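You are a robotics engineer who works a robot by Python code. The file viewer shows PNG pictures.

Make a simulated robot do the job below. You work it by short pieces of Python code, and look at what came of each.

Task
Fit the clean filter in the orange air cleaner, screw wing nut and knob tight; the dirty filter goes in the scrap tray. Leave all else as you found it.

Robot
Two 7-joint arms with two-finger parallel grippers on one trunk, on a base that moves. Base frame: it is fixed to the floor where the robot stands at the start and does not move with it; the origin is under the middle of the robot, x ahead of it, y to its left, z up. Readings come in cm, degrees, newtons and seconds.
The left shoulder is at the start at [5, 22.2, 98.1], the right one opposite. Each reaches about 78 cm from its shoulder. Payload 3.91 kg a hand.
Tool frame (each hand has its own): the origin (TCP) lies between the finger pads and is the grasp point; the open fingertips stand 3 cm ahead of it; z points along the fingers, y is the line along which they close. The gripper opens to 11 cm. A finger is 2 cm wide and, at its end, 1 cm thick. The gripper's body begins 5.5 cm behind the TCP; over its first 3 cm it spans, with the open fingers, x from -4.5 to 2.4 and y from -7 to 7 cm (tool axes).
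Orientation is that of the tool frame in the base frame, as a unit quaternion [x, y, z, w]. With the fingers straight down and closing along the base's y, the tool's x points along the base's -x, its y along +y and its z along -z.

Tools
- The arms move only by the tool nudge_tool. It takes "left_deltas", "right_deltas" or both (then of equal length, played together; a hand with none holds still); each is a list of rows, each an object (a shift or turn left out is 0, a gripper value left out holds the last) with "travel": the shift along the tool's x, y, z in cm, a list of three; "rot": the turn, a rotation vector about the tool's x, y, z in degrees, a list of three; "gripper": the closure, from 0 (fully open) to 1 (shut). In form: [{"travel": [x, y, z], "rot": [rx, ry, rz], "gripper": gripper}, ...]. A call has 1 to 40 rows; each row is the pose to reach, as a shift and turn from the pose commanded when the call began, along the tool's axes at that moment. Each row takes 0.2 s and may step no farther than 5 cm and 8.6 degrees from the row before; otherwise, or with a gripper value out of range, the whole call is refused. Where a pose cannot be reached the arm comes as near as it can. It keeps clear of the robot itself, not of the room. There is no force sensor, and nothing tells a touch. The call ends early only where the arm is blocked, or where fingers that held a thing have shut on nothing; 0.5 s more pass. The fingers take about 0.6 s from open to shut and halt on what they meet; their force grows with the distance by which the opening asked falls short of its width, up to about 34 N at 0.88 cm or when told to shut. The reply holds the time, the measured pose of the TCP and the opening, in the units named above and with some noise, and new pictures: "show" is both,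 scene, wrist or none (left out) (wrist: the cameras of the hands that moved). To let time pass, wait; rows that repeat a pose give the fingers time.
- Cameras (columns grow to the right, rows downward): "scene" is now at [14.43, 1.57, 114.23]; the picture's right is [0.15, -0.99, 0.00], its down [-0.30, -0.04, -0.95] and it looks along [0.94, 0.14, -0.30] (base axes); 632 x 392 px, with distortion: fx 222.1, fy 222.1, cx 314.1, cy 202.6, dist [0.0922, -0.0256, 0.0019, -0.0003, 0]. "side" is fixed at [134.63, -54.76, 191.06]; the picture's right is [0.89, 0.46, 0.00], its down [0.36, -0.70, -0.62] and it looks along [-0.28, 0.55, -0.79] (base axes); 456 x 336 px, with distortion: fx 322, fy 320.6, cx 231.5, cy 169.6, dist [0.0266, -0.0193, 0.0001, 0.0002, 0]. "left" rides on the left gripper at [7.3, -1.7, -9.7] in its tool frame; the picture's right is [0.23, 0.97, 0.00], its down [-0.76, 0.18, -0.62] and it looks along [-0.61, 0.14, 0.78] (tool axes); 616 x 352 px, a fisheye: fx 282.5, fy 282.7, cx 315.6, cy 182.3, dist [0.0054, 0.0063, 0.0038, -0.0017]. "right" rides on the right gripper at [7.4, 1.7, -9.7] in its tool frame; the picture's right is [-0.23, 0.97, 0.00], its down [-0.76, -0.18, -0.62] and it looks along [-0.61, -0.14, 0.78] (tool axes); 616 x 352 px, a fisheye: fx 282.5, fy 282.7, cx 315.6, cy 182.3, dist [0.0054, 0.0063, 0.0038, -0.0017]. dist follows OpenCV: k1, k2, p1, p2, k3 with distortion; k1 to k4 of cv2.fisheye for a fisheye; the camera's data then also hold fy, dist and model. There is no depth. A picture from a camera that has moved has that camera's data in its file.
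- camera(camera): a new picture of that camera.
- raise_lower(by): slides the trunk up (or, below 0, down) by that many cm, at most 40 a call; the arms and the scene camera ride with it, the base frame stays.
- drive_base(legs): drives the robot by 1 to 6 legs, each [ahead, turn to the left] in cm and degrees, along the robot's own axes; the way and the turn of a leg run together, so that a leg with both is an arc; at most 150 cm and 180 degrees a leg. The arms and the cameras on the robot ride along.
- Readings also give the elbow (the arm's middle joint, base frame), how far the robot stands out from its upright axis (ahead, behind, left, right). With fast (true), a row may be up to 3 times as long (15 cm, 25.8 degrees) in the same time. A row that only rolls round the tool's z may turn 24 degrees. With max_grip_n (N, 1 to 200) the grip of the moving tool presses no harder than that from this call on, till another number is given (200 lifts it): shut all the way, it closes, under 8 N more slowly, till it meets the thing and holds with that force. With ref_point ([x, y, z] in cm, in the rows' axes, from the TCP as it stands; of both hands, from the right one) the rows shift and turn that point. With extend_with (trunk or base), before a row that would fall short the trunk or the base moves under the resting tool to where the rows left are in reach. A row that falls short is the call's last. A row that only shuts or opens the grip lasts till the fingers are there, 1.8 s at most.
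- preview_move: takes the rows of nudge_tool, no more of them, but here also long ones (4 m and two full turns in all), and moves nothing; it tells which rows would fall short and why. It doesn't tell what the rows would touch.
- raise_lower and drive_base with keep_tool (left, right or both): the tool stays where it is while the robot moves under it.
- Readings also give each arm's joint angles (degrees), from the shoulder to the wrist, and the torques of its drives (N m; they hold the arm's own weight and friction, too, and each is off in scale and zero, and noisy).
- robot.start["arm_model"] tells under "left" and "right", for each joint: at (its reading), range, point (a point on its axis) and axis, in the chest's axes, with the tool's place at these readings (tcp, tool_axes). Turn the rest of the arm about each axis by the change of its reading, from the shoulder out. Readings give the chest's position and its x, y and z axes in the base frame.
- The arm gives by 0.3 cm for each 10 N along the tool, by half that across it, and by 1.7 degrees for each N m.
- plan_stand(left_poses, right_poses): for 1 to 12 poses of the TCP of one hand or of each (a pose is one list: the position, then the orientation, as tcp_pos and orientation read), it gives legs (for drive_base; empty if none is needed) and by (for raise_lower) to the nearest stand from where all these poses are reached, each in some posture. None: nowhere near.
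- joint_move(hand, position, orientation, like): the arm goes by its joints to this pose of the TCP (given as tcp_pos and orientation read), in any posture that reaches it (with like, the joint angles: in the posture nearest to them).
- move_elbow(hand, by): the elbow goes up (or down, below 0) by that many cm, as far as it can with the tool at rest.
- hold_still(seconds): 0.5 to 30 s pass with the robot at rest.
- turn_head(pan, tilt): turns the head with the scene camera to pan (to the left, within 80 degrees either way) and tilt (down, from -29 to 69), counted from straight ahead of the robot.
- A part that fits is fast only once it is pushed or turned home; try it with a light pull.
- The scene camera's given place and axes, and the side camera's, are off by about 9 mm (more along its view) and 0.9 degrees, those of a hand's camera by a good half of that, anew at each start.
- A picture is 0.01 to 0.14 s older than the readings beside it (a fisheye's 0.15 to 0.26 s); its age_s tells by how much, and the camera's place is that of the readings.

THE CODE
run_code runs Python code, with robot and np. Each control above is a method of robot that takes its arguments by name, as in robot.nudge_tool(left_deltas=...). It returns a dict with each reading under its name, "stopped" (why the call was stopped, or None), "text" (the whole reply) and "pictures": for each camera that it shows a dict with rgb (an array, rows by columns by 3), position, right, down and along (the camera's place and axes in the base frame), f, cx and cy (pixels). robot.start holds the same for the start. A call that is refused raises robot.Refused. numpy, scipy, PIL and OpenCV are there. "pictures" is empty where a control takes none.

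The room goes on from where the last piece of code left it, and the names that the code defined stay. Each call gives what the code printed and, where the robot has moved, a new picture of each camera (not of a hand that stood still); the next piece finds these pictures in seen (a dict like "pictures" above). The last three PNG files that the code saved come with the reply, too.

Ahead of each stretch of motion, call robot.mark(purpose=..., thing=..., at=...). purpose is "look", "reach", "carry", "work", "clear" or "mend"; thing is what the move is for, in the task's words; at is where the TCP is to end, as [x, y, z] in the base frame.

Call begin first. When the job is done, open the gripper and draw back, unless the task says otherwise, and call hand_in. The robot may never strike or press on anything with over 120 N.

Request:
begin()

```text
The code runs in /workdir/runs/start0.
time_s: 0.0
left_tcp_pos: [29.72, 17.06, 106.38]
left_orientation: [-0.001, 1.0, -0.001, -0.001]
left_grip_width: 11.01
left_joint angles: [126.4, 44.6, -75.7, 109.6, -48.5, 115.2, -101.8]
left_joint torques: [7.97, -2.22, 3.67, -3.04, 0.0, -0.07, 0.08]
left_elbow: [22.92, 41.84, 112.21]
right_tcp_pos: [38.71, -11.38, 109.01]
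right_orientation: [0.002, 1.0, 0.0, 0.0]
right_grip_width: 11.01
right_joint angles: [127.1, 27.2, -83.3, 83.4, -57.1, 115.2, -114.1]
right_joint torques: [7.17, 0.48, 3.83, -1.63, -0.07, -0.05, 0.1]
right_elbow: [26.79, -33.87, 114.91]
trunk travel left (down, up): [-22.3, 26.0]
robot x, y, heading: [0.09, 0.13, -0.1]
stands out: [43.2, 29.3, 48.3, 40.6]
chest position: [0.06, 0.03, 98.03]
chest axes: [[1.0, 0.0, 0.0], [0.0, 1.0, 0.0], [0.0, 0.0, 1.0]]
head pan, tilt: [8.6, 17.4]
at 0 s; pictures: scene, right, left, side
```

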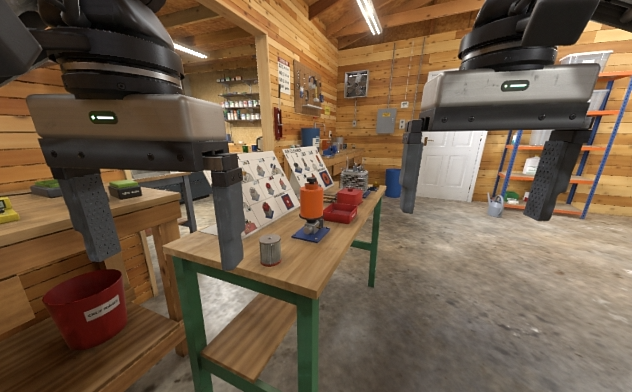

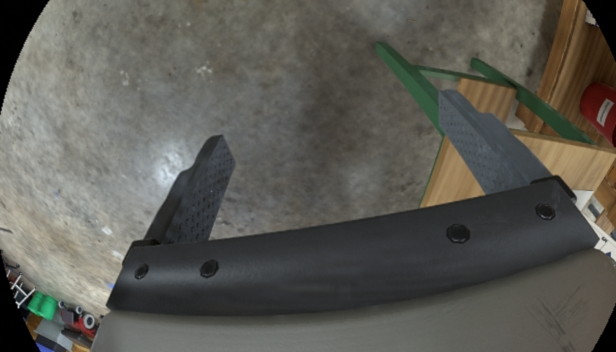

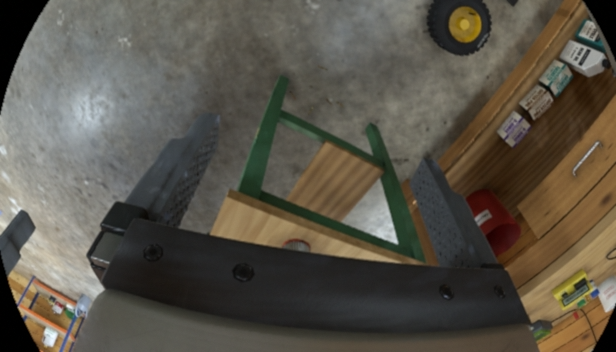

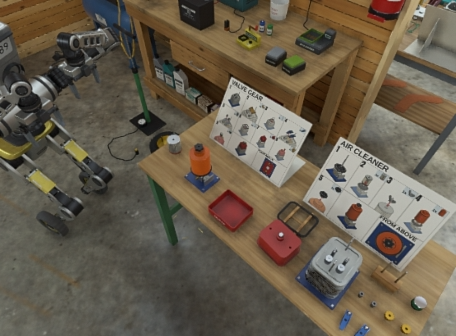

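```python
import cv2, json
from PIL import Image
print(robot.start.keys())
print(robot.start['text'])
print(robot.start['arm_model'])
P=robot.start['pictures']
for k,v in P.items():
    print(k,{a:(b if a!='rgb' else b.shape) for a,b in v.items()})
def crop(p,box,s,name):
    im=p['rgb'] if isinstance(p,dict) else p
    x0,y0,x1,y1=box
    o=cv2.resize(np.ascontiguousarray(im[y0:y1,x0:x1]),None,fx=s,fy=s,interpolation=cv2.INTER_CUBIC)
    Image.fromarray(o).save(name)
crop(P['side'],(130,60,456,336),4,'a.png')
crop(P['scene'],(220,130,400,290),6,'b.png')
```

```text
dict_keys(['stopped', 'text', 'time_s', 'left_tcp_pos', 'left_orientation', 'left_grip_width', 'left_joint angles', 'left_joint torques', 'left_elbow', 'right_tcp_pos', 'right_orientation', 'right_grip_width', 'right_joint angles', 'right_joint torques', 'right_elbow', 'trunk travel left (down, up)', 'robot x, y, heading', 'stands out', 'chest position', 'chest axes', 'head pan, tilt', 'pictures', 'arm_model'])
time_s: 0.0
left_tcp_pos: [29.72, 17.06, 106.38]
left_orientation: [-0.001, 1.0, -0.001, -0.001]
left_grip_width: 11.01
left_joint angles: [126.4, 44.6, -75.7, 109.6, -48.5, 115.2, -101.8]
left_joint torques: [7.97, -2.22, 3.67, -3.04, 0.0, -0.07, 0.08]
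left_elbow: [22.92, 41.84, 112.21]
right_tcp_pos: [38.71, -11.38, 109.01]
right_orientation: [0.002, 1.0, 0.0, 0.0]
right_grip_width: 11.01
right_joint angles: [127.1, 27.2, -83.3, 83.4, -57.1, 115.2, -114.1]
right_joint torques: [7.17, 0.48, 3.83, -1.63, -0.07, -0.05, 0.1]
right_elbow: [26.79, -33.87, 114.91]
trunk travel left (down, up): [-22.3, 26.0]
robot x, y, heading: [0.09, 0.13, -0.1]
stands out: [43.2, 29.3, 48.3, 40.6]
chest position: [0.06, 0.03, 98.03]
chest axes: [[1.0, 0.0, 0.0], [0.0, 1.0, 0.0], [0.0, 0.0, 1.0]]
head pan, tilt: [8.6, 17.4]
{'left': {'at': [126.37, 44.62, -75.7, 109.59, -48.49, 115.16, -101.8], 'range': [[-66.0, 170.0], [-23.0, 147.0], [-147.0, 147.0], [2.0, 144.0], [-164.0, 164.0], [-115.0, 115.0], [-172.0, 172.0]], 'point': [[5.0, 15.78, 0.0], [5.0, 22.22, 0.0], [10.12, 28.49, 3.77], [22.86, 41.75, 13.77], [25.93, 34.45, 18.89], [29.57, 17.11, 27.23], [29.57, 17.1, 21.73]], 'axis': [[0.0, -1.0, 0.0], [-0.593, 0.0, 0.8052], [-0.5732, -0.7024, -0.4221], [0.7142, -0.1758, -0.6775], [-0.1862, 0.8854, -0.426], [0.9786, 0.2058, 0.0], [-0.0002, 0.0009, 1.0]], 'slides': [False, False, False, False, False, False, False], 'tcp': [29.58, 17.09, 8.23], 'tool_axes': [[-1.0, -0.0014, -0.0002], [-0.0014, 1.0, -0.0009], [0.0002, -0.0009, -1.0]]}, 'right': {'at': [127.12, 27.16, -83.3, 83.36, -57.12, 115.16, -114.05], 'range': [[-66.0, 170.0], [-23.0, 147.0], [-147.0, 147.0], [2.0, 144.0], [-164.0, 164.0], [-115.0, 115.0], [-172.0, 172.0]], 'point': [[5.0, -15.78, 0.0], [5.0, -22.22, 0.0], [11.33, -26.3, 4.79], [26.7, -34.04, 16.71], [31.46, -27.55, 21.62], [38.73, -11.4, 29.97], [38.73, -11.39, 24.47]], 'axis': [[0.0, -1.0, 0.0], [0.6034, 0.0, -0.7974], [0.7095, -0.4565, 0.5369], [-0.6418, -0.1038, 0.7598], [0.3713, 0.8249, 0.4263], [-0.912, 0.4103, 0.0003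], [0.0002, 0.0012, -1.0]], 'slides': [False, False, False, False, False, False, False], 'tcp': [38.73, -11.37, 10.97], 'tool_axes': [[-1.0, 0.003, -0.0002], [0.003, 1.0, 0.0012], [0.0002, 0.0012, -1.0]]}}
scene {'position': array([ 14.43,   1.57, 114.23]), 'right': array([ 0.1488, -0.9889,  0.    ]), 'down': array([-0.2965, -0.0446, -0.954 ]), 'along': array([ 0.9434,  0.142 , -0.2999]), 'f': 222.1, 'cx': 314.1, 'cy': 202.6, 'fy': 222.1, 'dist': array([ 0.0922, -0.0256,  0.0019, -0.0003,  0.    ]), 'model': 'radial', 'age_s': 0.118, 'rgb': (392, 632, 3)}
right {'position': array([ 31.46,  -9.63, 118.68]), 'right': array([0.2289, 0.9735, 0.0012]), 'down': array([ 0.7615, -0.1799,  0.6226]), 'along': array([ 0.6063, -0.1416, -0.7825]), 'f': 282.5, 'cx': 315.6, 'cy': 182.3, 'fy': 282.7, 'dist': array([ 0.0054,  0.0063,  0.0038, -0.0017]), 'model': 'fisheye', 'age_s': 0.192, 'rgb': (352, 616, 3)}
left {'position': array([ 22.27,  15.39, 115.99]), 'right': array([-0.2273,  0.9738, -0.0012]), 'down': array([0.7612, 0.1784, 0.6234]), 'along': array([ 0.6074,  0.1407, -0.7819]), 'f': 282.5, 'cx': 315.6, 'cy': 182.3, 'fy': 282.7, 'dist': array([ 0.0054,  0.0063,  0.0038, -0.0017]), 'model': 'fisheye', 'age_s': 0.233, 'rgb': (352, 616, 3)}
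side {'position': array([134.63, -54.76, 191.06]), 'right': array([0.887 , 0.4617, 0.    ]), 'down': array([ 0.3637, -0.6987, -0.616 ]), 'along': array([-0.2844,  0.5465, -0.7877]), 'f': 322.0, 'cx': 231.5, 'cy': 169.6, 'fy': 320.6, 'dist': array([ 0.0266, -0.0193,  0.0001,  0.0002,  0.    ]), 'model': 'radial', 'age_s': 0.11, 'rgb': (336, 456, 3)}
at 0 s; pictures: a.png, b.png
```

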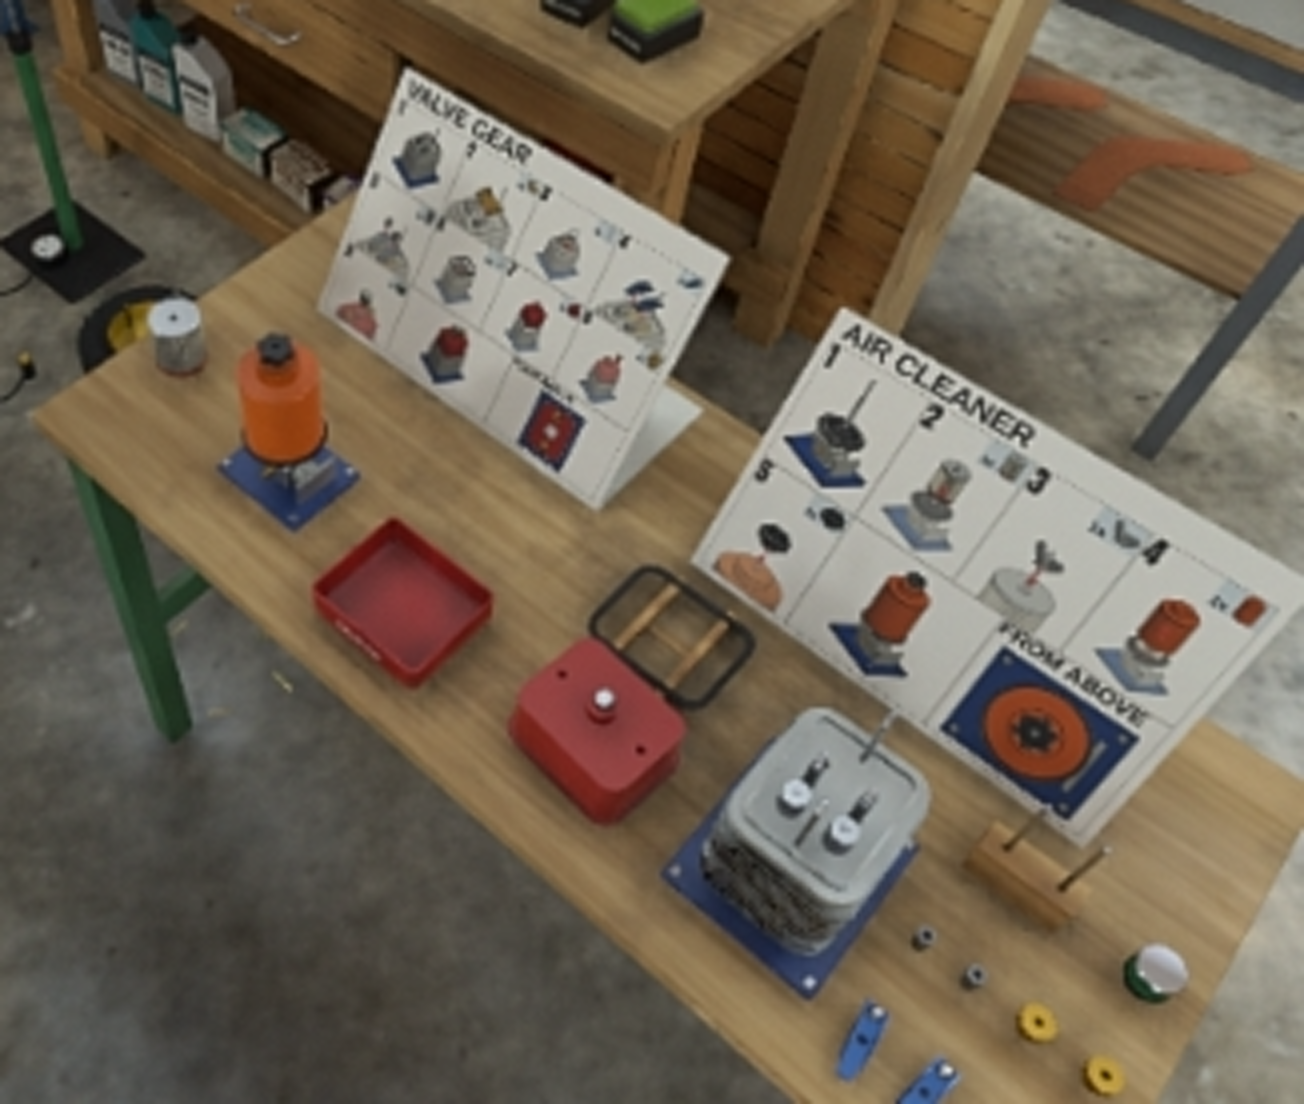

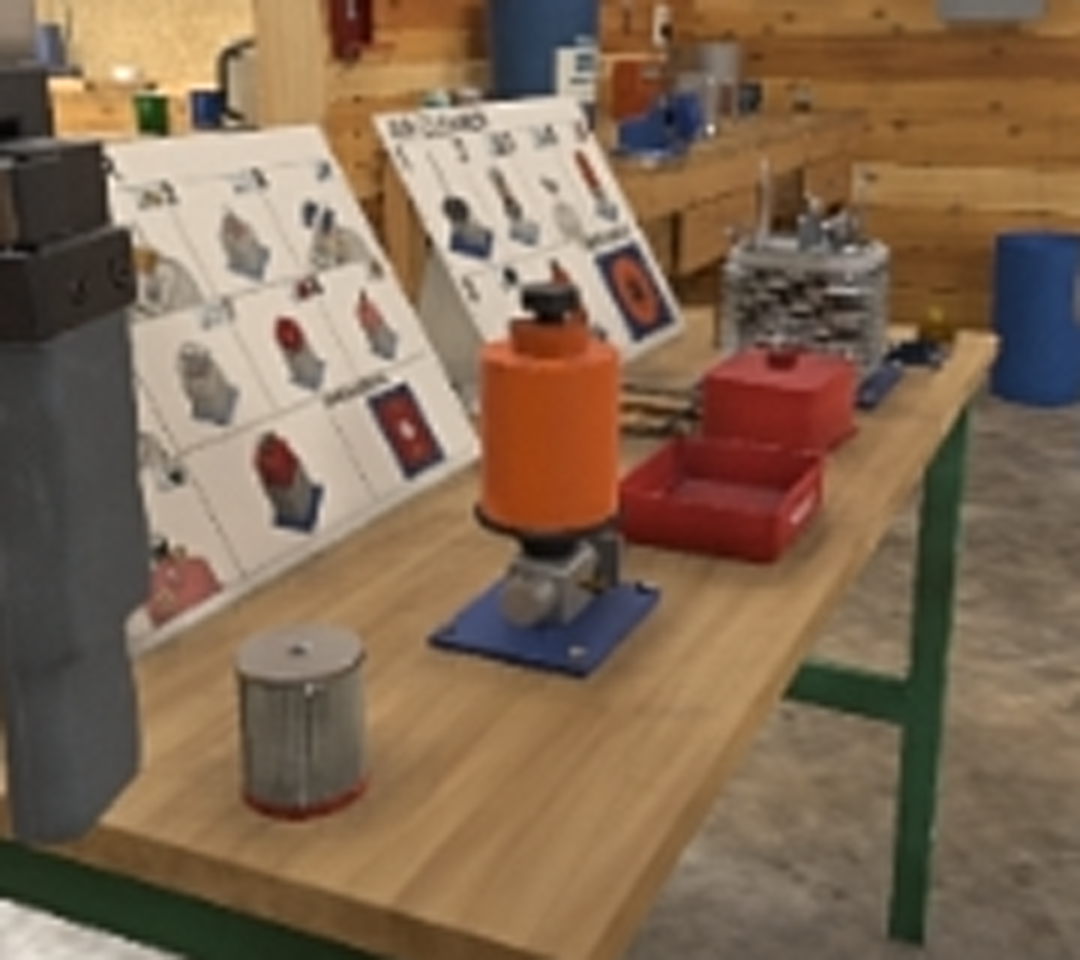

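```python
from scipy.spatial.transform import Rotation as Rot
from scipy.optimize import least_squares
np.set_printoptions(precision=2,suppress=True,linewidth=150)
def KD(p):
    K=np.array([[p['f'],0,p['cx']],[0,p.get('fy',p['f']),p['cy']],[0,0,1.]])
    return K,np.array(p['dist'],float)
def Rc(p):
    M=np.array([p['right'],p['down'],p['along']],float).T
    U,_,Vt=np.linalg.svd(M); return U@Vt
def ray(p,u,v):
    K,D=KD(p); pt=np.array([[[u,v]]],float)
    if p['model']=='fisheye': q=cv2.fisheye.undistortPoints(pt,K,D)[0,0]
    else: q=cv2.undistortPointsIter(pt,K,D,None,None,(3,100,1e-9))[0,0]
    d=Rc(p)@np.array([q[0],q[1],1.]); return np.array(p['position'],float),d/np.linalg.norm(d)
def proj(p,X):
    X=np.atleast_2d(np.array(X,float)); K,D=KD(p)
    Xc=(X-p['position'])@Rc(p)
    if p['model']=='fisheye':
        r=np.hypot(Xc[:,0],Xc[:,1])+1e-12; th=np.arctan2(r,Xc[:,2])
        td=th*(1+D[0]*th**2+D[1]*th**4+D[2]*th**6+D[3]*th**8)
        return np.stack([K[0,0]*td*Xc[:,0]/r+K[0,2],K[1,1]*td*Xc[:,1]/r+K[1,2]],1)
    return cv2.projectPoints(Xc.reshape(-1,1,3),np.zeros(3),np.zeros(3),K,D)[0].reshape(-1,2)
def tri(obs):
    A=np.zeros((3,3));b=np.zeros(3);rs=[]
    for p,u,v in obs:
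        o,d=ray(p,u,v);M=np.eye(3)-np.outer(d,d);A+=M;b+=M@o;rs.append((o,M))
    X=np.linalg.solve(A,b);return X,[round(float(np.linalg.norm(M@(X-o))),2) for o,M in rs]
def onz(p,u,v,z):
    o,d=ray(p,u,v);return o+d*(z-o[2])/d[2]
S=P['side'];C=P['scene']
def sa(x,y):return (S,130+(x+.5)/4-.5,60+(y+.5)/4-.5)
def sb(x,y):return (C,220+(x+.5)/6-.5,130+(y+.5)/6-.5)
print('knob',tri([sa(275,347),sb(549,291)]))
print('filter top',tri([sa(174,317),sb(299,650)]))
print('plate c',tri([sa(219,467),sb(583,674)]))
print('plate c',tri([sa(294,527),sb(659,591)]))
print('table corner',tri([sa(32,415),(C,318,293)]))
print('tray',tri([sa(315,592),sb(775,508)]))
crop(S,(295,130,456,280),8,'a.png')
crop(S,(130,120,270,240),9,'b.png')
```

```text
knob (array([85.23, 13.  , 99.92]), [0.28, 0.28])
filter top (array([66.1 , 21.14, 87.19]), [0.32, 0.32])
plate c (array([78.42,  9.92, 80.44]), [0.48, 0.48])
plate c (array([89.61,  6.8 , 80.57]), [0.45, 0.45])
table corner (array([55.86,  6.62, 79.9 ]), [0.35, 0.35])
tray (array([96.6 , -0.29, 83.7 ]), [0.7, 0.7])
at 0 s; pictures: a.png, b.png
```

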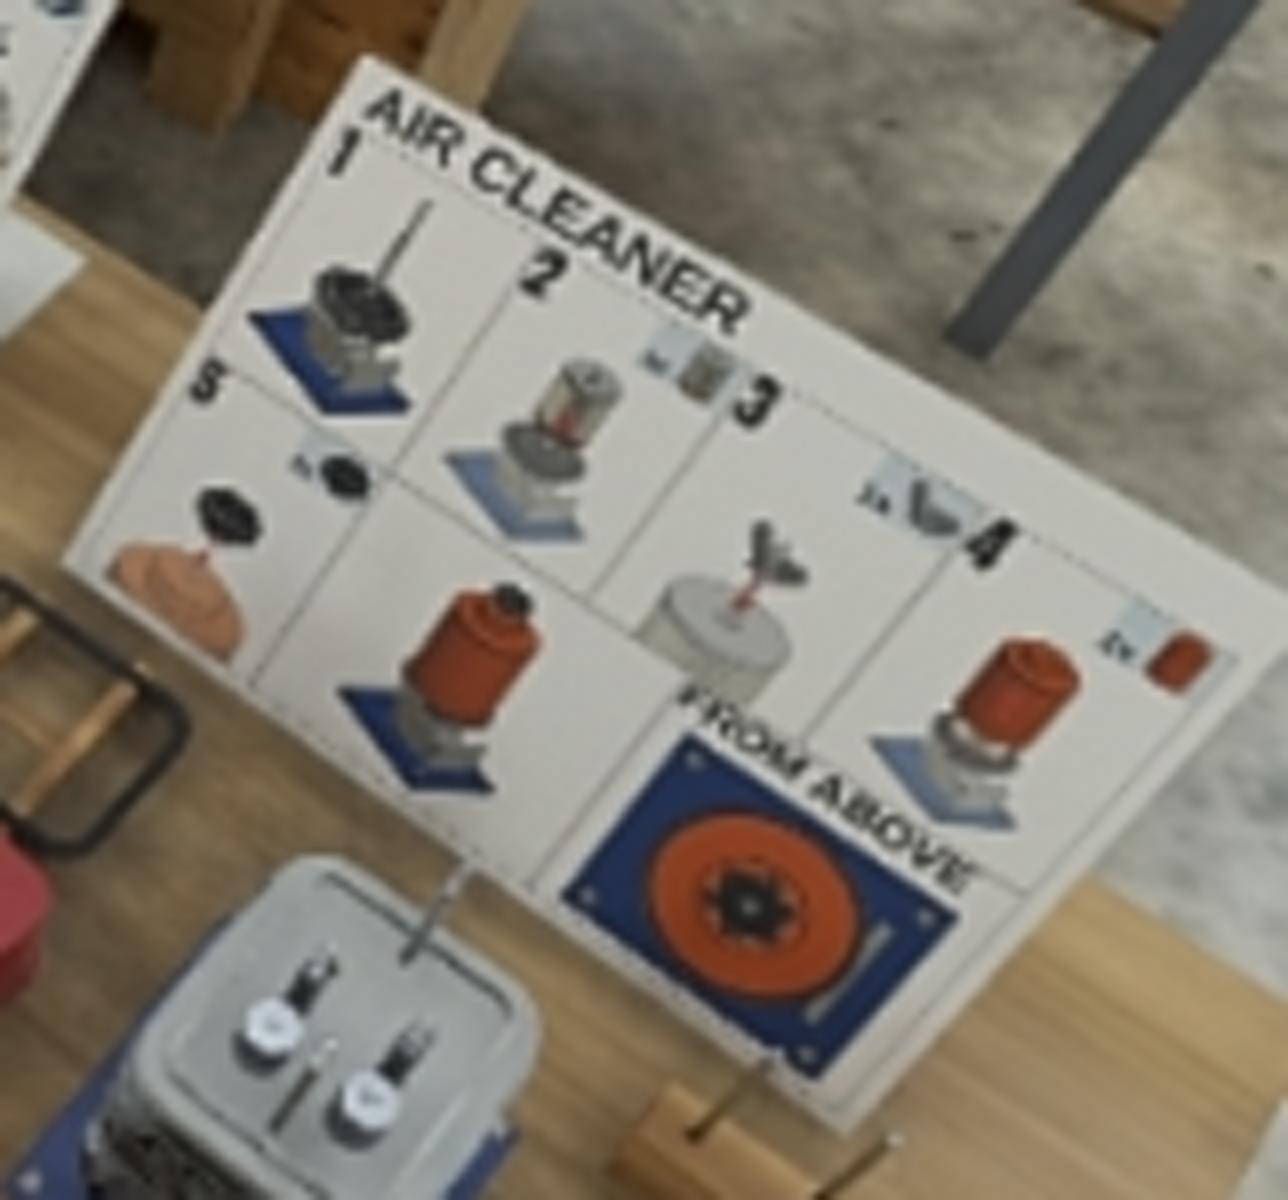

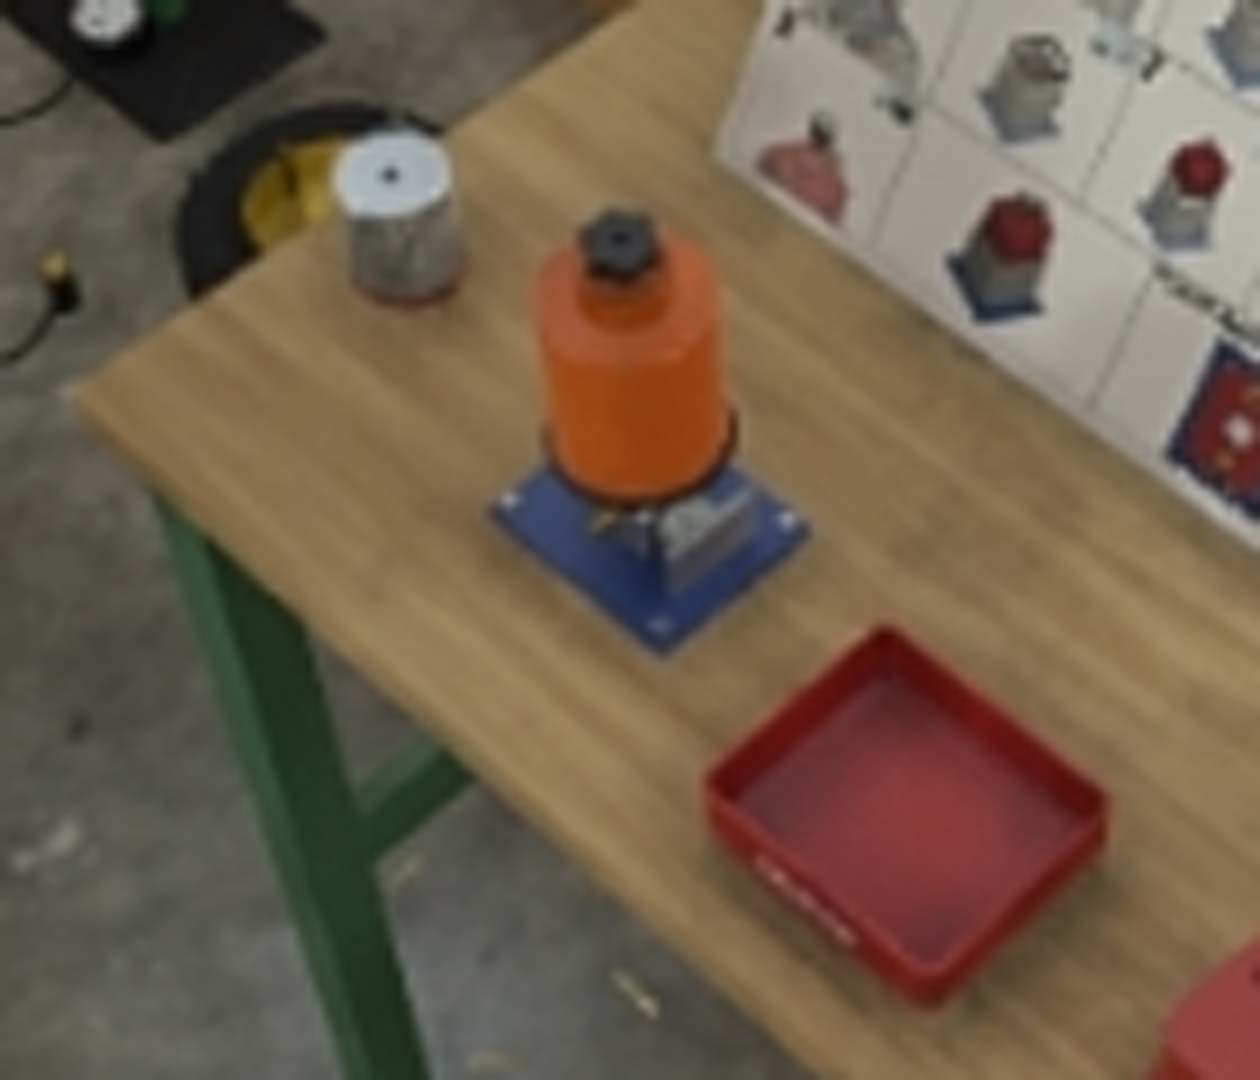

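```python
ZT=80.
for n,q in dict(corner=sa(32,415),front=sa(850,1104),side=sa(340,205),tray1=sa(412,686),boardL=sa(318,305),boardR=sa(598,510),board2L=sa(692,560),back=sa(1300,775),redcover=sa(605,822)).items():
    print(n,onz(*q,ZT))
for q in [sa(315,592),sa(394,519),sa(492,596),sa(412,672)]: print(onz(*q,84))
print('leg',onz(*sa(175,740),0))
# top view
xs=np.arange(-40,200,.25);ys=np.arange(100,-110,-.25)
def top(p,z,name):
    X,Y=np.meshgrid(xs,ys);uv=proj(p,np.stack([X.ravel(),Y.ravel(),np.full(X.size,z)],1)).reshape(*X.shape,2).astype(np.float32)
    o=cv2.remap(p['rgb'],uv[...,0],uv[...,1],cv2.INTER_CUBIC)
    for x in range(-40,200,20): cv2.line(o,(int((x+40)*4),0),(int((x+40)*4),o.shape[0]),(255,255,0),1);cv2.putText(o,str(x),(int((x+40)*4),12),0,.4,(255,255,255))
    for y in range(-100,100,20): cv2.line(o,(0,int((100-y)*4)),(o.shape[1],int((100-y)*4)),(255,255,0),1);cv2.putText(o,str(y),(0,int((100-y)*4)),0,.4,(255,255,255))
    Image.fromarray(o).save(name)
top(S,80,'a.png')
crop(S,(0,0,228,260),4,'b.png')
```

```text
corner [55.95  6.18 80.  ]
front [155.24 -20.09  80.  ]
side [69.24 52.22 80.  ]
tray1 [108.69  -3.99  80.  ]
boardL [75.6  35.55 80.  ]
boardR [116.59  23.2   80.  ]
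board2L [127.43  21.83  80.  ]
back [183.74  25.27  80.  ]
redcover [129.97  -7.91  80.  ]
[96.7  -1.21 84.  ]
[99.46  9.88 84.  ]
[112.04   6.27  84.  ]
[108.96  -4.54  84.  ]
leg [60.94  6.8   0.  ]
at 0 s; pictures: a.png, b.png
```

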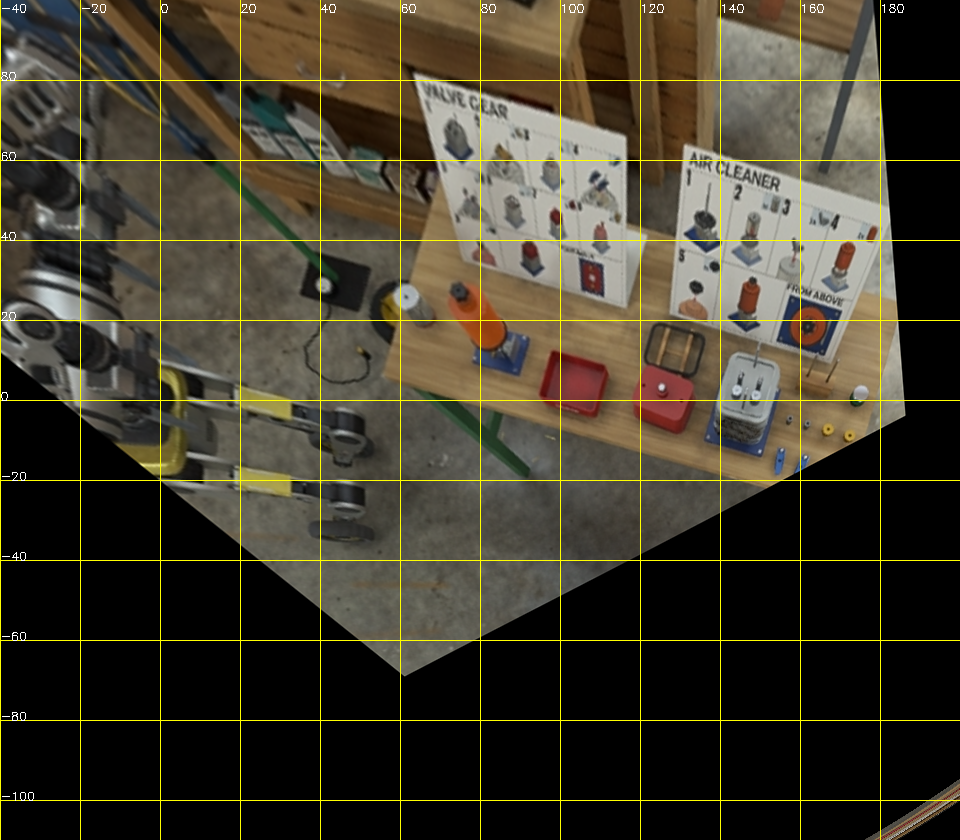

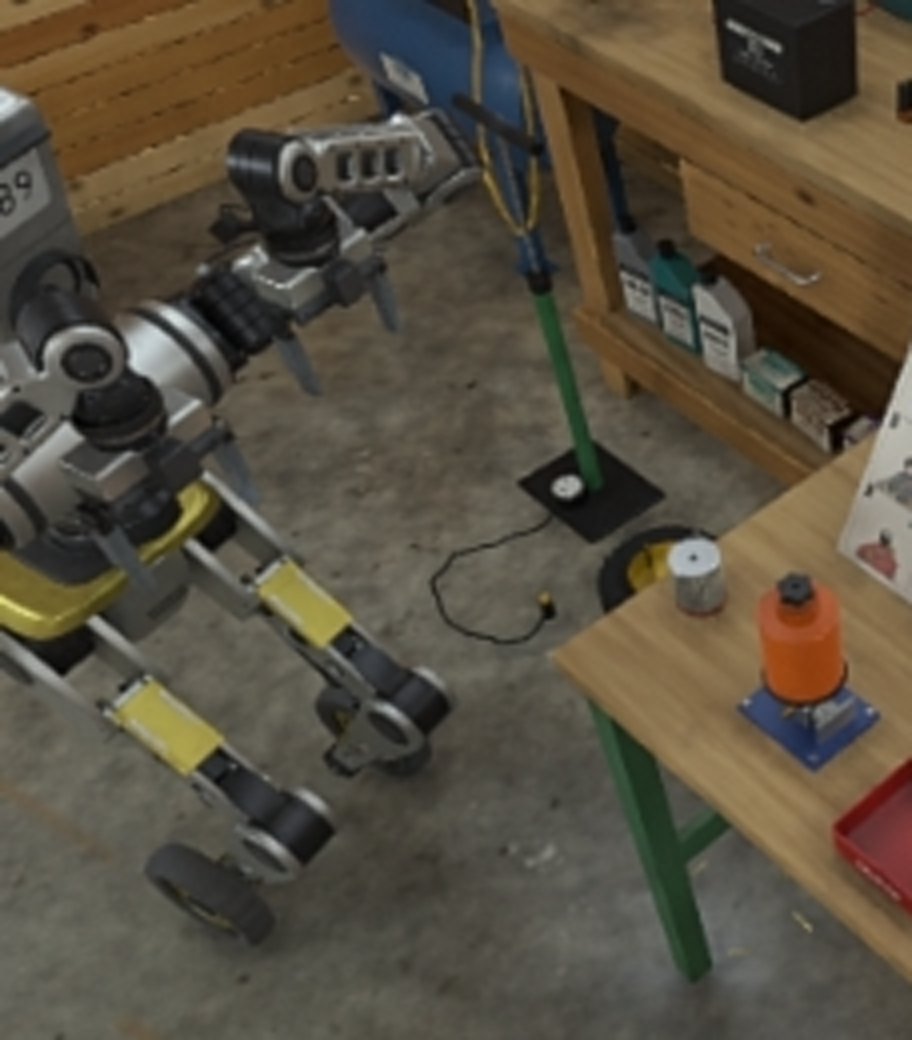

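```python
H=75.2
def sim(legs,p=(0,0,0)):
    x,y,h=p
    for s,t in legs:
        a,b=np.radians(h),np.radians(h+t)
        if abs(t)<1e-6: x+=s*np.cos(a);y+=s*np.sin(a)
        else: r=s/(b-a);x+=r*(np.sin(b)-np.sin(a));y+=r*(np.cos(a)-np.cos(b))
        h+=t
    return np.array([x,y,h])
mk=lambda v:[[12,-44],[float(v[0]),0],[float(v[1]),H+44]]
v=least_squares(lambda v:sim(mk(v))[:2]-[79.7,-31.1],[50,30]).x
legs=mk(v);print(legs)
robot.mark(purpose='reach',thing='knob of the orange air cleaner',at=[85.2,13,102])
r=robot.raise_lower(by=15);print(r['text'])
r=robot.drive_base(legs=legs);print(r['text'])
```

```text
[[12, -44], [51.29671194033504, 0], [40.00060963448145, 119.2]]
time_s: 2.4
left_tcp_pos: [29.61, 17.11, 121.2]
left_orientation: [-0.001, 1.0, -0.001, -0.001]
left_grip_width: 11.01
left_joint angles: [126.3, 44.7, -75.7, 109.7, -48.5, 115.1, -101.8]
left_joint torques: [8.75, -2.86, 3.79, -3.25, 0.06, 0.06, 0.04]
left_elbow: [23.18, 41.75, 126.78]
right_tcp_pos: [38.78, -11.43, 123.93]
right_orientation: [0.002, 1.0, 0.0, 0.0]
right_grip_width: 11.01
right_joint angles: [127.0, 27.3, -83.2, 83.5, -57.2, 115.2, -113.9]
right_joint torques: [7.54, -0.06, 3.92, -1.89, 0.0, 0.01, 0.07]
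right_elbow: [27.07, -34.13, 129.62]
trunk travel left (down, up): [-37.3, 11.0]
robot x, y, heading: [0.09, 0.13, -0.1]
stands out: [43.2, 29.3, 48.3, 40.6]
chest position: [-0.08, 0.05, 113.06]
chest axes: [[1.0, 0.0, -0.0001], [0.0, 1.0, 0.0001], [0.0001, -0.0001, 1.0]]
head pan, tilt: [8.6, 17.5]
time_s: 12.6
left_tcp_pos: [66.87, 4.16, 121.29]
left_orientation: [-0.636, 0.772, -0.001, 0.001]
left_grip_width: 11.01
left_joint angles: [126.3, 44.7, -75.6, 109.6, -48.5, 115.2, -101.8]
left_joint torques: [8.02, -2.52, 3.96, -3.05, 0.02, -0.02, 0.04]
left_elbow: [41.71, 2.12, 126.76]
right_tcp_pos: [96.65, 7.64, 124.11]
right_orientation: [-0.634, 0.773, 0.001, -0.001]
right_grip_width: 11.01
right_joint angles: [126.9, 27.1, -83.1, 83.3, -57.3, 115.3, -114.0]
right_joint torques: [7.45, 1.01, 3.87, -1.49, -0.01, -0.02, 0.15]
right_elbow: [116.57, -8.66, 129.5]
trunk travel left (down, up): [-37.3, 11.0]
robot x, y, heading: [78.09, -28.19, 78.8]
stands out: [43.3, 29.3, 48.3, 40.5]
chest position: [78.1, -28.27, 113.08]
chest axes: [[0.1938, 0.981, -0.0001], [-0.981, 0.1938, -0.0001], [-0.0001, 0.0001, 1.0]]
head pan, tilt: [8.6, 17.5]
cut short: leg 3
at 13 s; pictures: scene, right, left, side
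```

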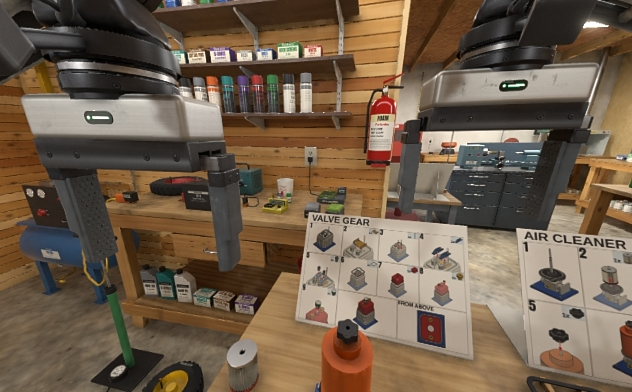

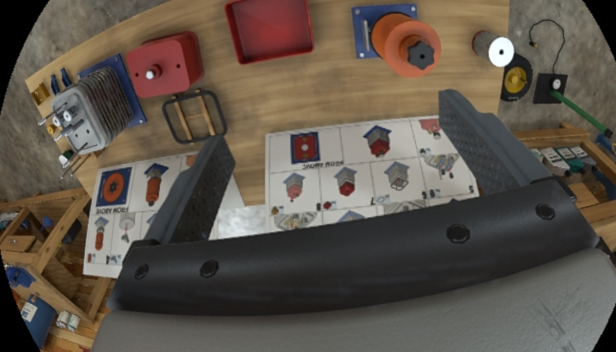

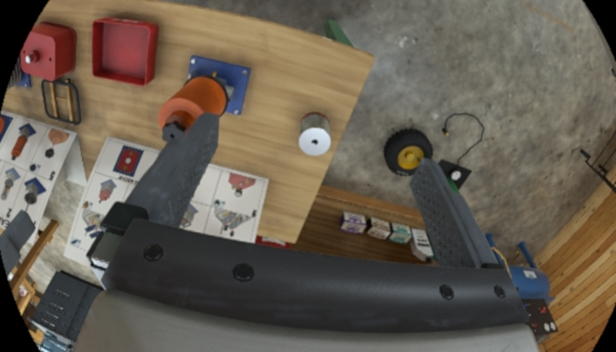

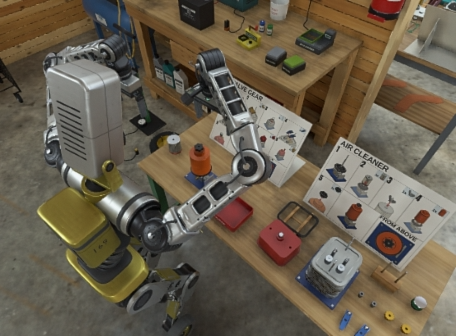

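```python
print(r['stopped'],[k for k in r.keys()])
V0=dict(seen); r0=r
robot.mark(purpose='look',thing='orange air cleaner',at=[96.65,7.64,124.11])
r=robot.turn_head(pan=0,tilt=48);print(r['text'])
C1=r['pictures']['scene']
print({a:b for a,b in C1.items() if a!='rgb'})
crop(C1,(200,150,500,350),4,'a.png')
crop(V0['right'],(330,0,530,100),6,'b.png')
crop(V0['left'],(140,40,350,170),6,'c.png')
```

```text
None ['stopped', 'text', 'time_s', 'left_tcp_pos', 'left_orientation', 'left_grip_width', 'left_joint angles', 'left_joint torques', 'left_elbow', 'right_tcp_pos', 'right_orientation', 'right_grip_width', 'right_joint angles', 'right_joint torques', 'right_elbow', 'trunk travel left (down, up)', 'robot x, y, heading', 'stands out', 'chest position', 'chest axes', 'head pan, tilt', 'cut short', 'pictures']
time_s: 14.0
left_tcp_pos: [66.87, 4.15, 121.3]
left_orientation: [-0.636, 0.772, -0.001, 0.001]
left_grip_width: 11.01
left_joint angles: [126.3, 44.7, -75.6, 109.6, -48.5, 115.2, -101.8]
left_joint torques: [8.26, -2.29, 3.91, -2.94, -0.03, -0.08, 0.1]
left_elbow: [41.71, 2.12, 126.76]
right_tcp_pos: [96.67, 7.62, 124.13]
right_orientation: [-0.634, 0.773, 0.001, -0.001]
right_grip_width: 11.01
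right_joint angles: [127.0, 27.1, -83.1, 83.3, -57.2, 115.3, -114.0]
right_joint torques: [7.08, 0.35, 3.68, -1.85, -0.05, -0.03, 0.11]
right_elbow: [116.57, -8.66, 129.5]
trunk travel left (down, up): [-37.3, 11.0]
robot x, y, heading: [78.09, -28.18, 78.8]
stands out: [43.2, 29.3, 48.3, 40.6]
chest position: [78.11, -28.28, 113.08]
chest axes: [[0.1937, 0.9811, 0.0], [-0.9811, 0.1937, 0.0], [0.0, 0.0, 1.0]]
head pan, tilt: [0.1, 48.0]
{'position': array([ 80.5 , -15.69, 123.96]), 'right': array([ 0.98, -0.19,  0.  ]), 'down': array([-0.14, -0.73, -0.67]), 'along': array([ 0.13,  0.66, -0.74]), 'f': 222.1, 'cx': 314.1, 'cy': 202.6, 'fy': 222.1, 'dist': array([ 0.09, -0.03,  0.  , -0.  ,  0.  ]), 'model': 'radial', 'age_s': 0.1}
at 14 s; pictures: scene, side, a.png, b.png, c.png
```

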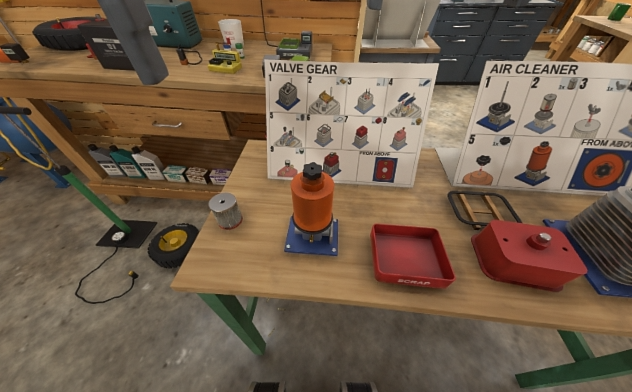

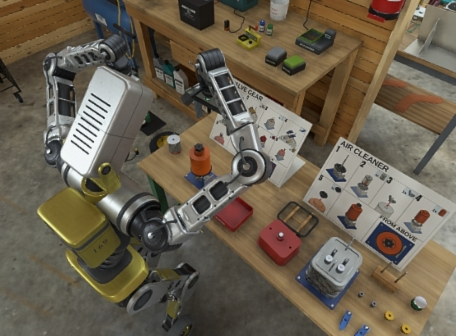

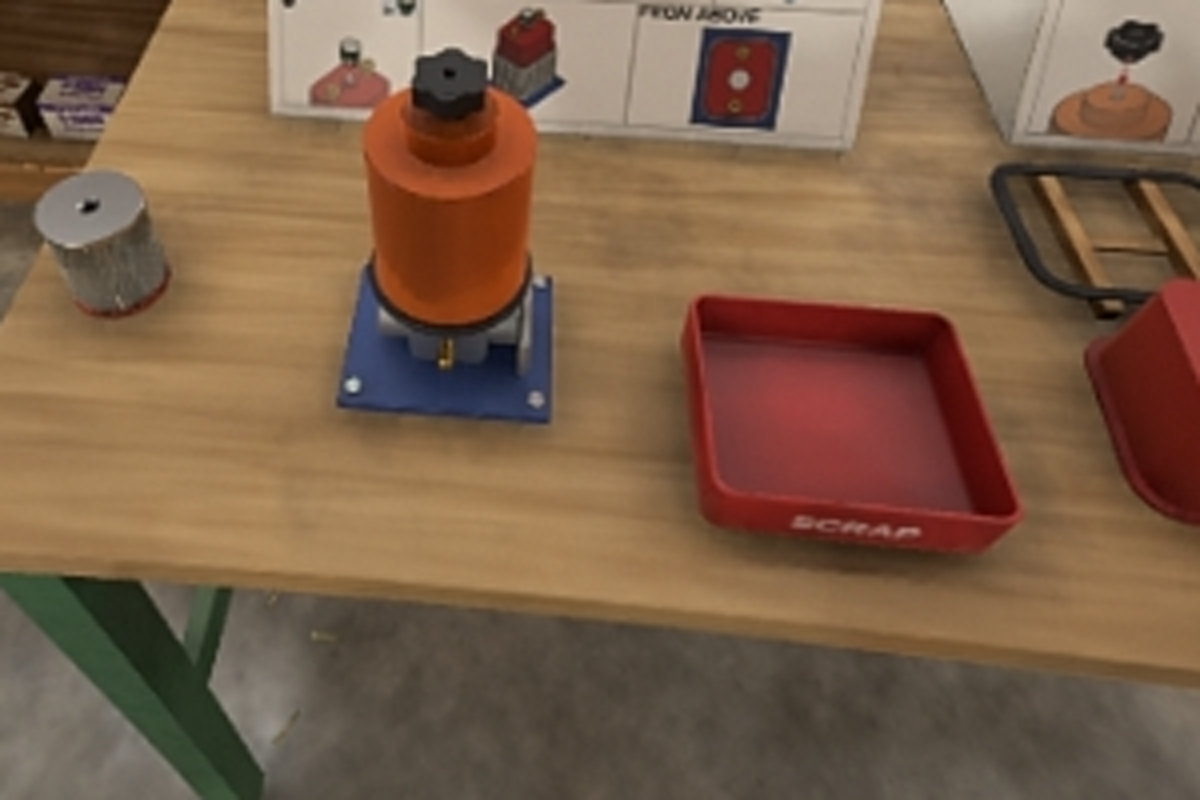

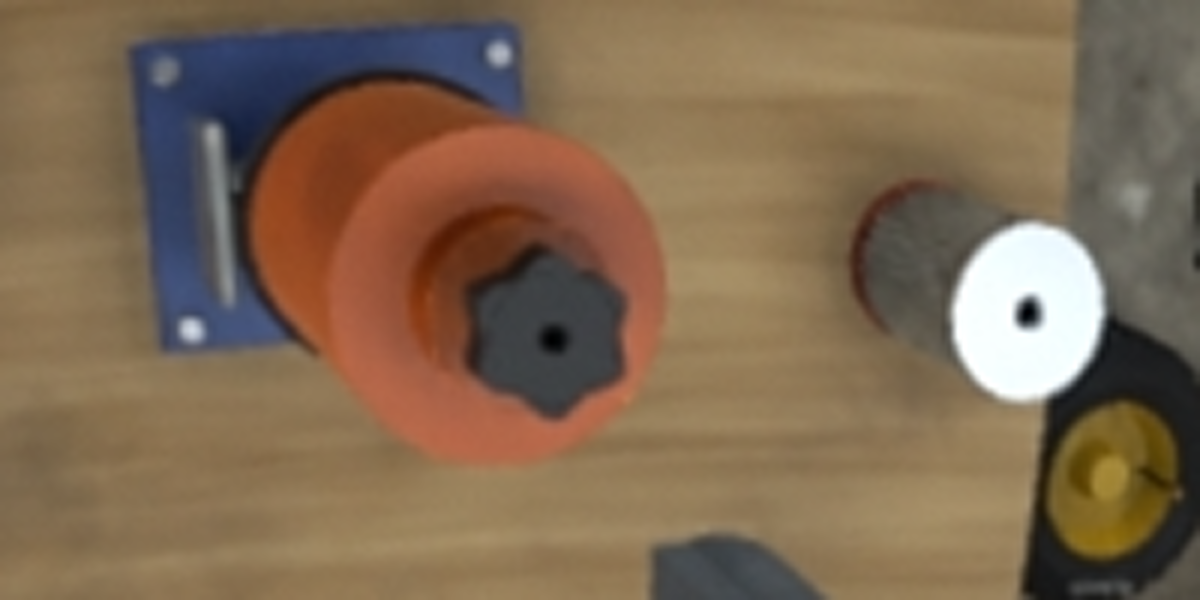

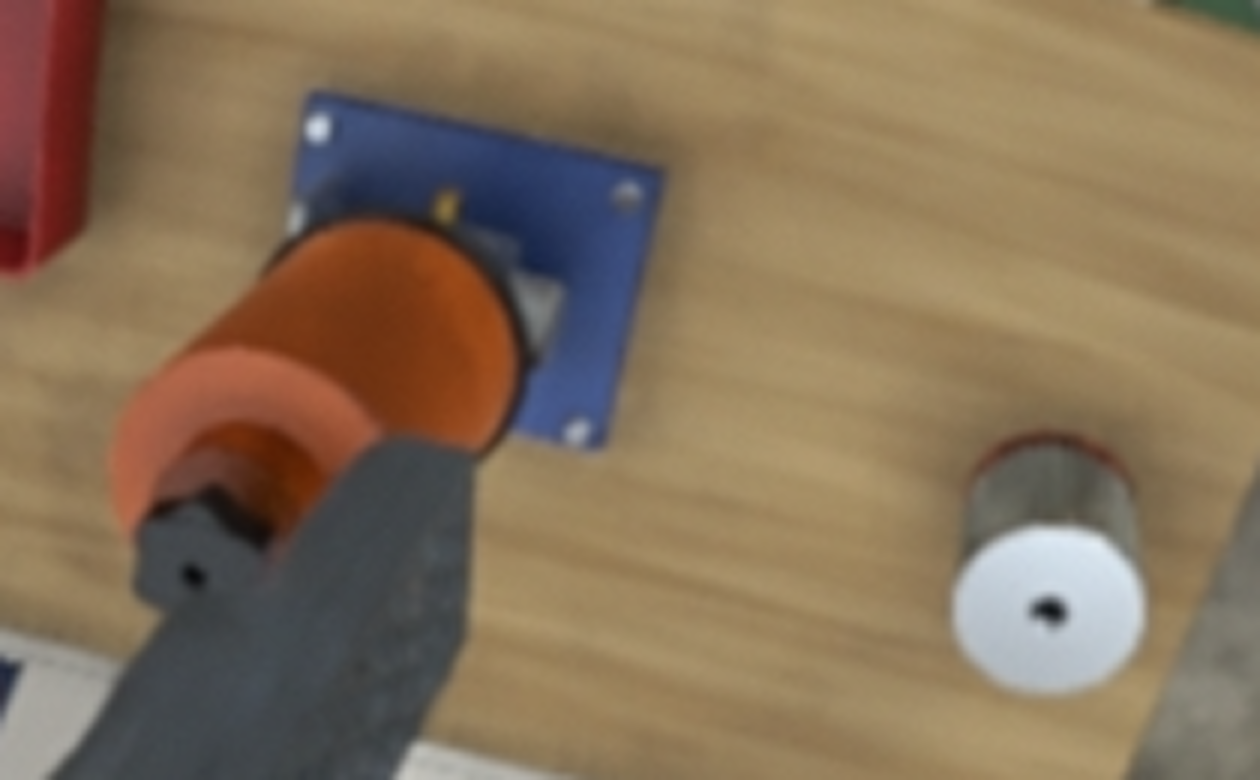

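```python
def cp(p,box,s): return lambda x,y:(p,box[0]+(x+.5)/s-.5,box[1]+(y+.5)/s-.5)
a=cp(C1,(200,150),4);b=cp(V0['right'],(330,0),6);c=cp(V0['left'],(140,40),6);d=cp(S,(130,120),9)
for p,n in ((C1,'scene'),(C,'scene'),(V0['scene'],'scene'),(V0['right'],'right'),(V0['left'],'left'),(S,'side')): p['cam']=n
OBS=dict(K=[a(450,73),b(554,339),c(193,575),d(620,238),sb(549,290)],
 F=[a(89,206),b(1029,312),c(1049,610),d(391,175),sb(299,650)],
 B1=[a(352,385),b(499,53),c(626,195),d(511,497),sb(576,652)],
 B2=[a(536,399),b(165,70),c(318,128),d(658,625)],
 B3=[a(540,282),b(191,329),d(788,517)],
 B4=[c(577,431),sb(449,632)],
 P1=[a(337,404),b(518,22),c(665,170),d(487,512)],
 P2=[a(551,420),b(131,47),c(308,93),d(661,655)])
for k,o in OBS.items(): print(k,*tri(o))
CAMS=['scene','side','left','right']
CAL={k:np.zeros(6) for k in CAMS}
def cor(p,cal=None):
    e=(cal or CAL)[p['cam']];R=Rc(p);q=dict(p)
    q['position']=np.array(p['position'])+R@e[:3];R2=R@Rot.from_rotvec(np.radians(e[3:])).as_matrix()
    q['right'],q['down'],q['along']=R2.T;return q
def BA(extra=None,verbose=True):
    global CAL,LM
    ks=list(OBS);x0=np.concatenate([CAL[k] for k in CAMS]+[tri([(cor(p),u,v) for p,u,v in OBS[k]])[0] for k in ks])
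    def f(x,show=False):
        cal={k:x[6*i:6*i+6] for i,k in enumerate(CAMS)};res=[]
        for k in CAMS:
            s=[.6,.6,.9,.6,.6,.6] if k in('scene','side') else [.3,.3,.45,.35,.35,.35]
            res+=list(cal[k]/s)
        for i,k in enumerate(ks):
            X=x[24+3*i:27+3*i];es=[]
            for p,u,v in OBS[k]:
                e=proj(cor(p,cal),X)[0]-[u,v];dist=np.linalg.norm(X-p['position'])
                res+=list(e/np.hypot(.35,.03*p['f']/dist));es.append((p['cam'],round(float(np.linalg.norm(e)),1)))
            if show: print(k,X,es)
        if extra: res+=list(extra(cal,{k:x[24+3*i:27+3*i] for i,k in enumerate(ks)}))
        return np.array(res)
    s=least_squares(f,x0,loss='soft_l1',f_scale=2);f(s.x,verbose)
    CAL={k:s.x[6*i:6*i+6] for i,k in enumerate(CAMS)};LM={k:s.x[24+3*i:27+3*i] for i,k in enumerate(ks)}
    sd=np.sqrt(np.diag(np.linalg.inv(s.jac.T@s.jac)))
    print(CAL);print('sd',{k:sd[24+3*i:27+3*i] for i,k in enumerate(ks)})
BA()
K=LM['K']
def oz(o,z): return onz(cor(o[0]),o[1],o[2],z)
for q in [(541,250),(624,291),(625,378),(557,419),(478,380),(473,296)]:
    X=oz(b(*q),K[2])-K;print(np.hypot(X[0],X[1]),np.degrees(np.arctan2(X[1],X[0])))
```

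```text
K [ 85.35  12.96 100.39] [0.42, 0.74, 0.75, 0.39, 0.38]
F [66.33 21.18 87.43] [0.67, 0.8, 0.79, 0.58, 0.3]
B1 [79.3  10.39 81.67] [0.46, 0.85, 0.71, 0.55, 0.46]
B2 [89.04  7.33 81.94] [0.28, 0.72, 0.9, 0.79]
B3 [91.23 14.89 81.81] [0.33, 0.57, 0.38]
B4 [82.24 18.92 80.88] [0.34, 0.34]
P1 [78.4   9.42 81.53] [0.45, 0.76, 0.84, 0.76]
P2 [89.65  6.41 81.08] [0.32, 0.75, 0.86, 0.77]
K [ 85.76  13.23 100.64] [('scene', 0.1), ('right', 0.1), ('left', 0.0), ('side', 0.2), ('scene', 0.0)]
F [66.67 21.69 87.39] [('scene', 0.1), ('right', 0.1), ('left', 0.0), ('side', 0.2), ('scene', 0.2)]
B1 [79.72 10.72 81.67] [('scene', 0.2), ('right', 0.2), ('left', 0.3), ('side', 0.3), ('scene', 0.4)]
B2 [89.47  7.9  81.59] [('scene', 0.1), ('right', 0.1), ('left', 0.2), ('side', 0.3)]
B3 [91.77 15.75 81.56] [('scene', 0.2), ('right', 0.0), ('side', 0.4)]
B4 [82.12 18.67 81.29] [('left', 0.2), ('scene', 0.4)]
P1 [78.66 10.11 80.93] [('scene', 0.3), ('right', 0.1), ('left', 0.1), ('side', 0.2)]
P2 [90.08  6.96 80.73] [('scene', 0.2), ('right', 0.1), ('left', 0.0), ('side', 0.2)]
{'scene': array([-0.2 , -0.12, -0.85,  0.29,  0.22,  0.08]), 'side': array([-0.08, -0.16,  0.59,  0.23,  0.33, -0.01]), 'left': array([-0.01, -0.11, -0.01,  0.22, -0.05,  0.16]), 'right': array([-0.45,  0.5 ,  0.52, -0.55, -0.23, -0.06])}
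sd {'K': array([0.15, 0.16, 0.33]), 'F': array([0.16, 0.14, 0.36]), 'B1': array([0.15, 0.18, 0.39]), 'B2': array([0.17, 0.2 , 0.43]), 'B3': array([0.17, 0.23, 0.48]), 'B4': array([0.2 , 0.18, 0.43]), 'P1': array([0.16, 0.19, 0.43]), 'P2': array([0.17, 0.21, 0.44])}
1.9013359309488274 -98.82068462927872
1.8249106803033215 -163.75872610880774
1.8214616469133593 134.50612395450705
1.727543373055153 76.65386930511009
1.807501525216497 9.753269651072493
1.9590858287119477 -46.44967056313164
at 14 s; pictures: none, as the robot has not moved
```

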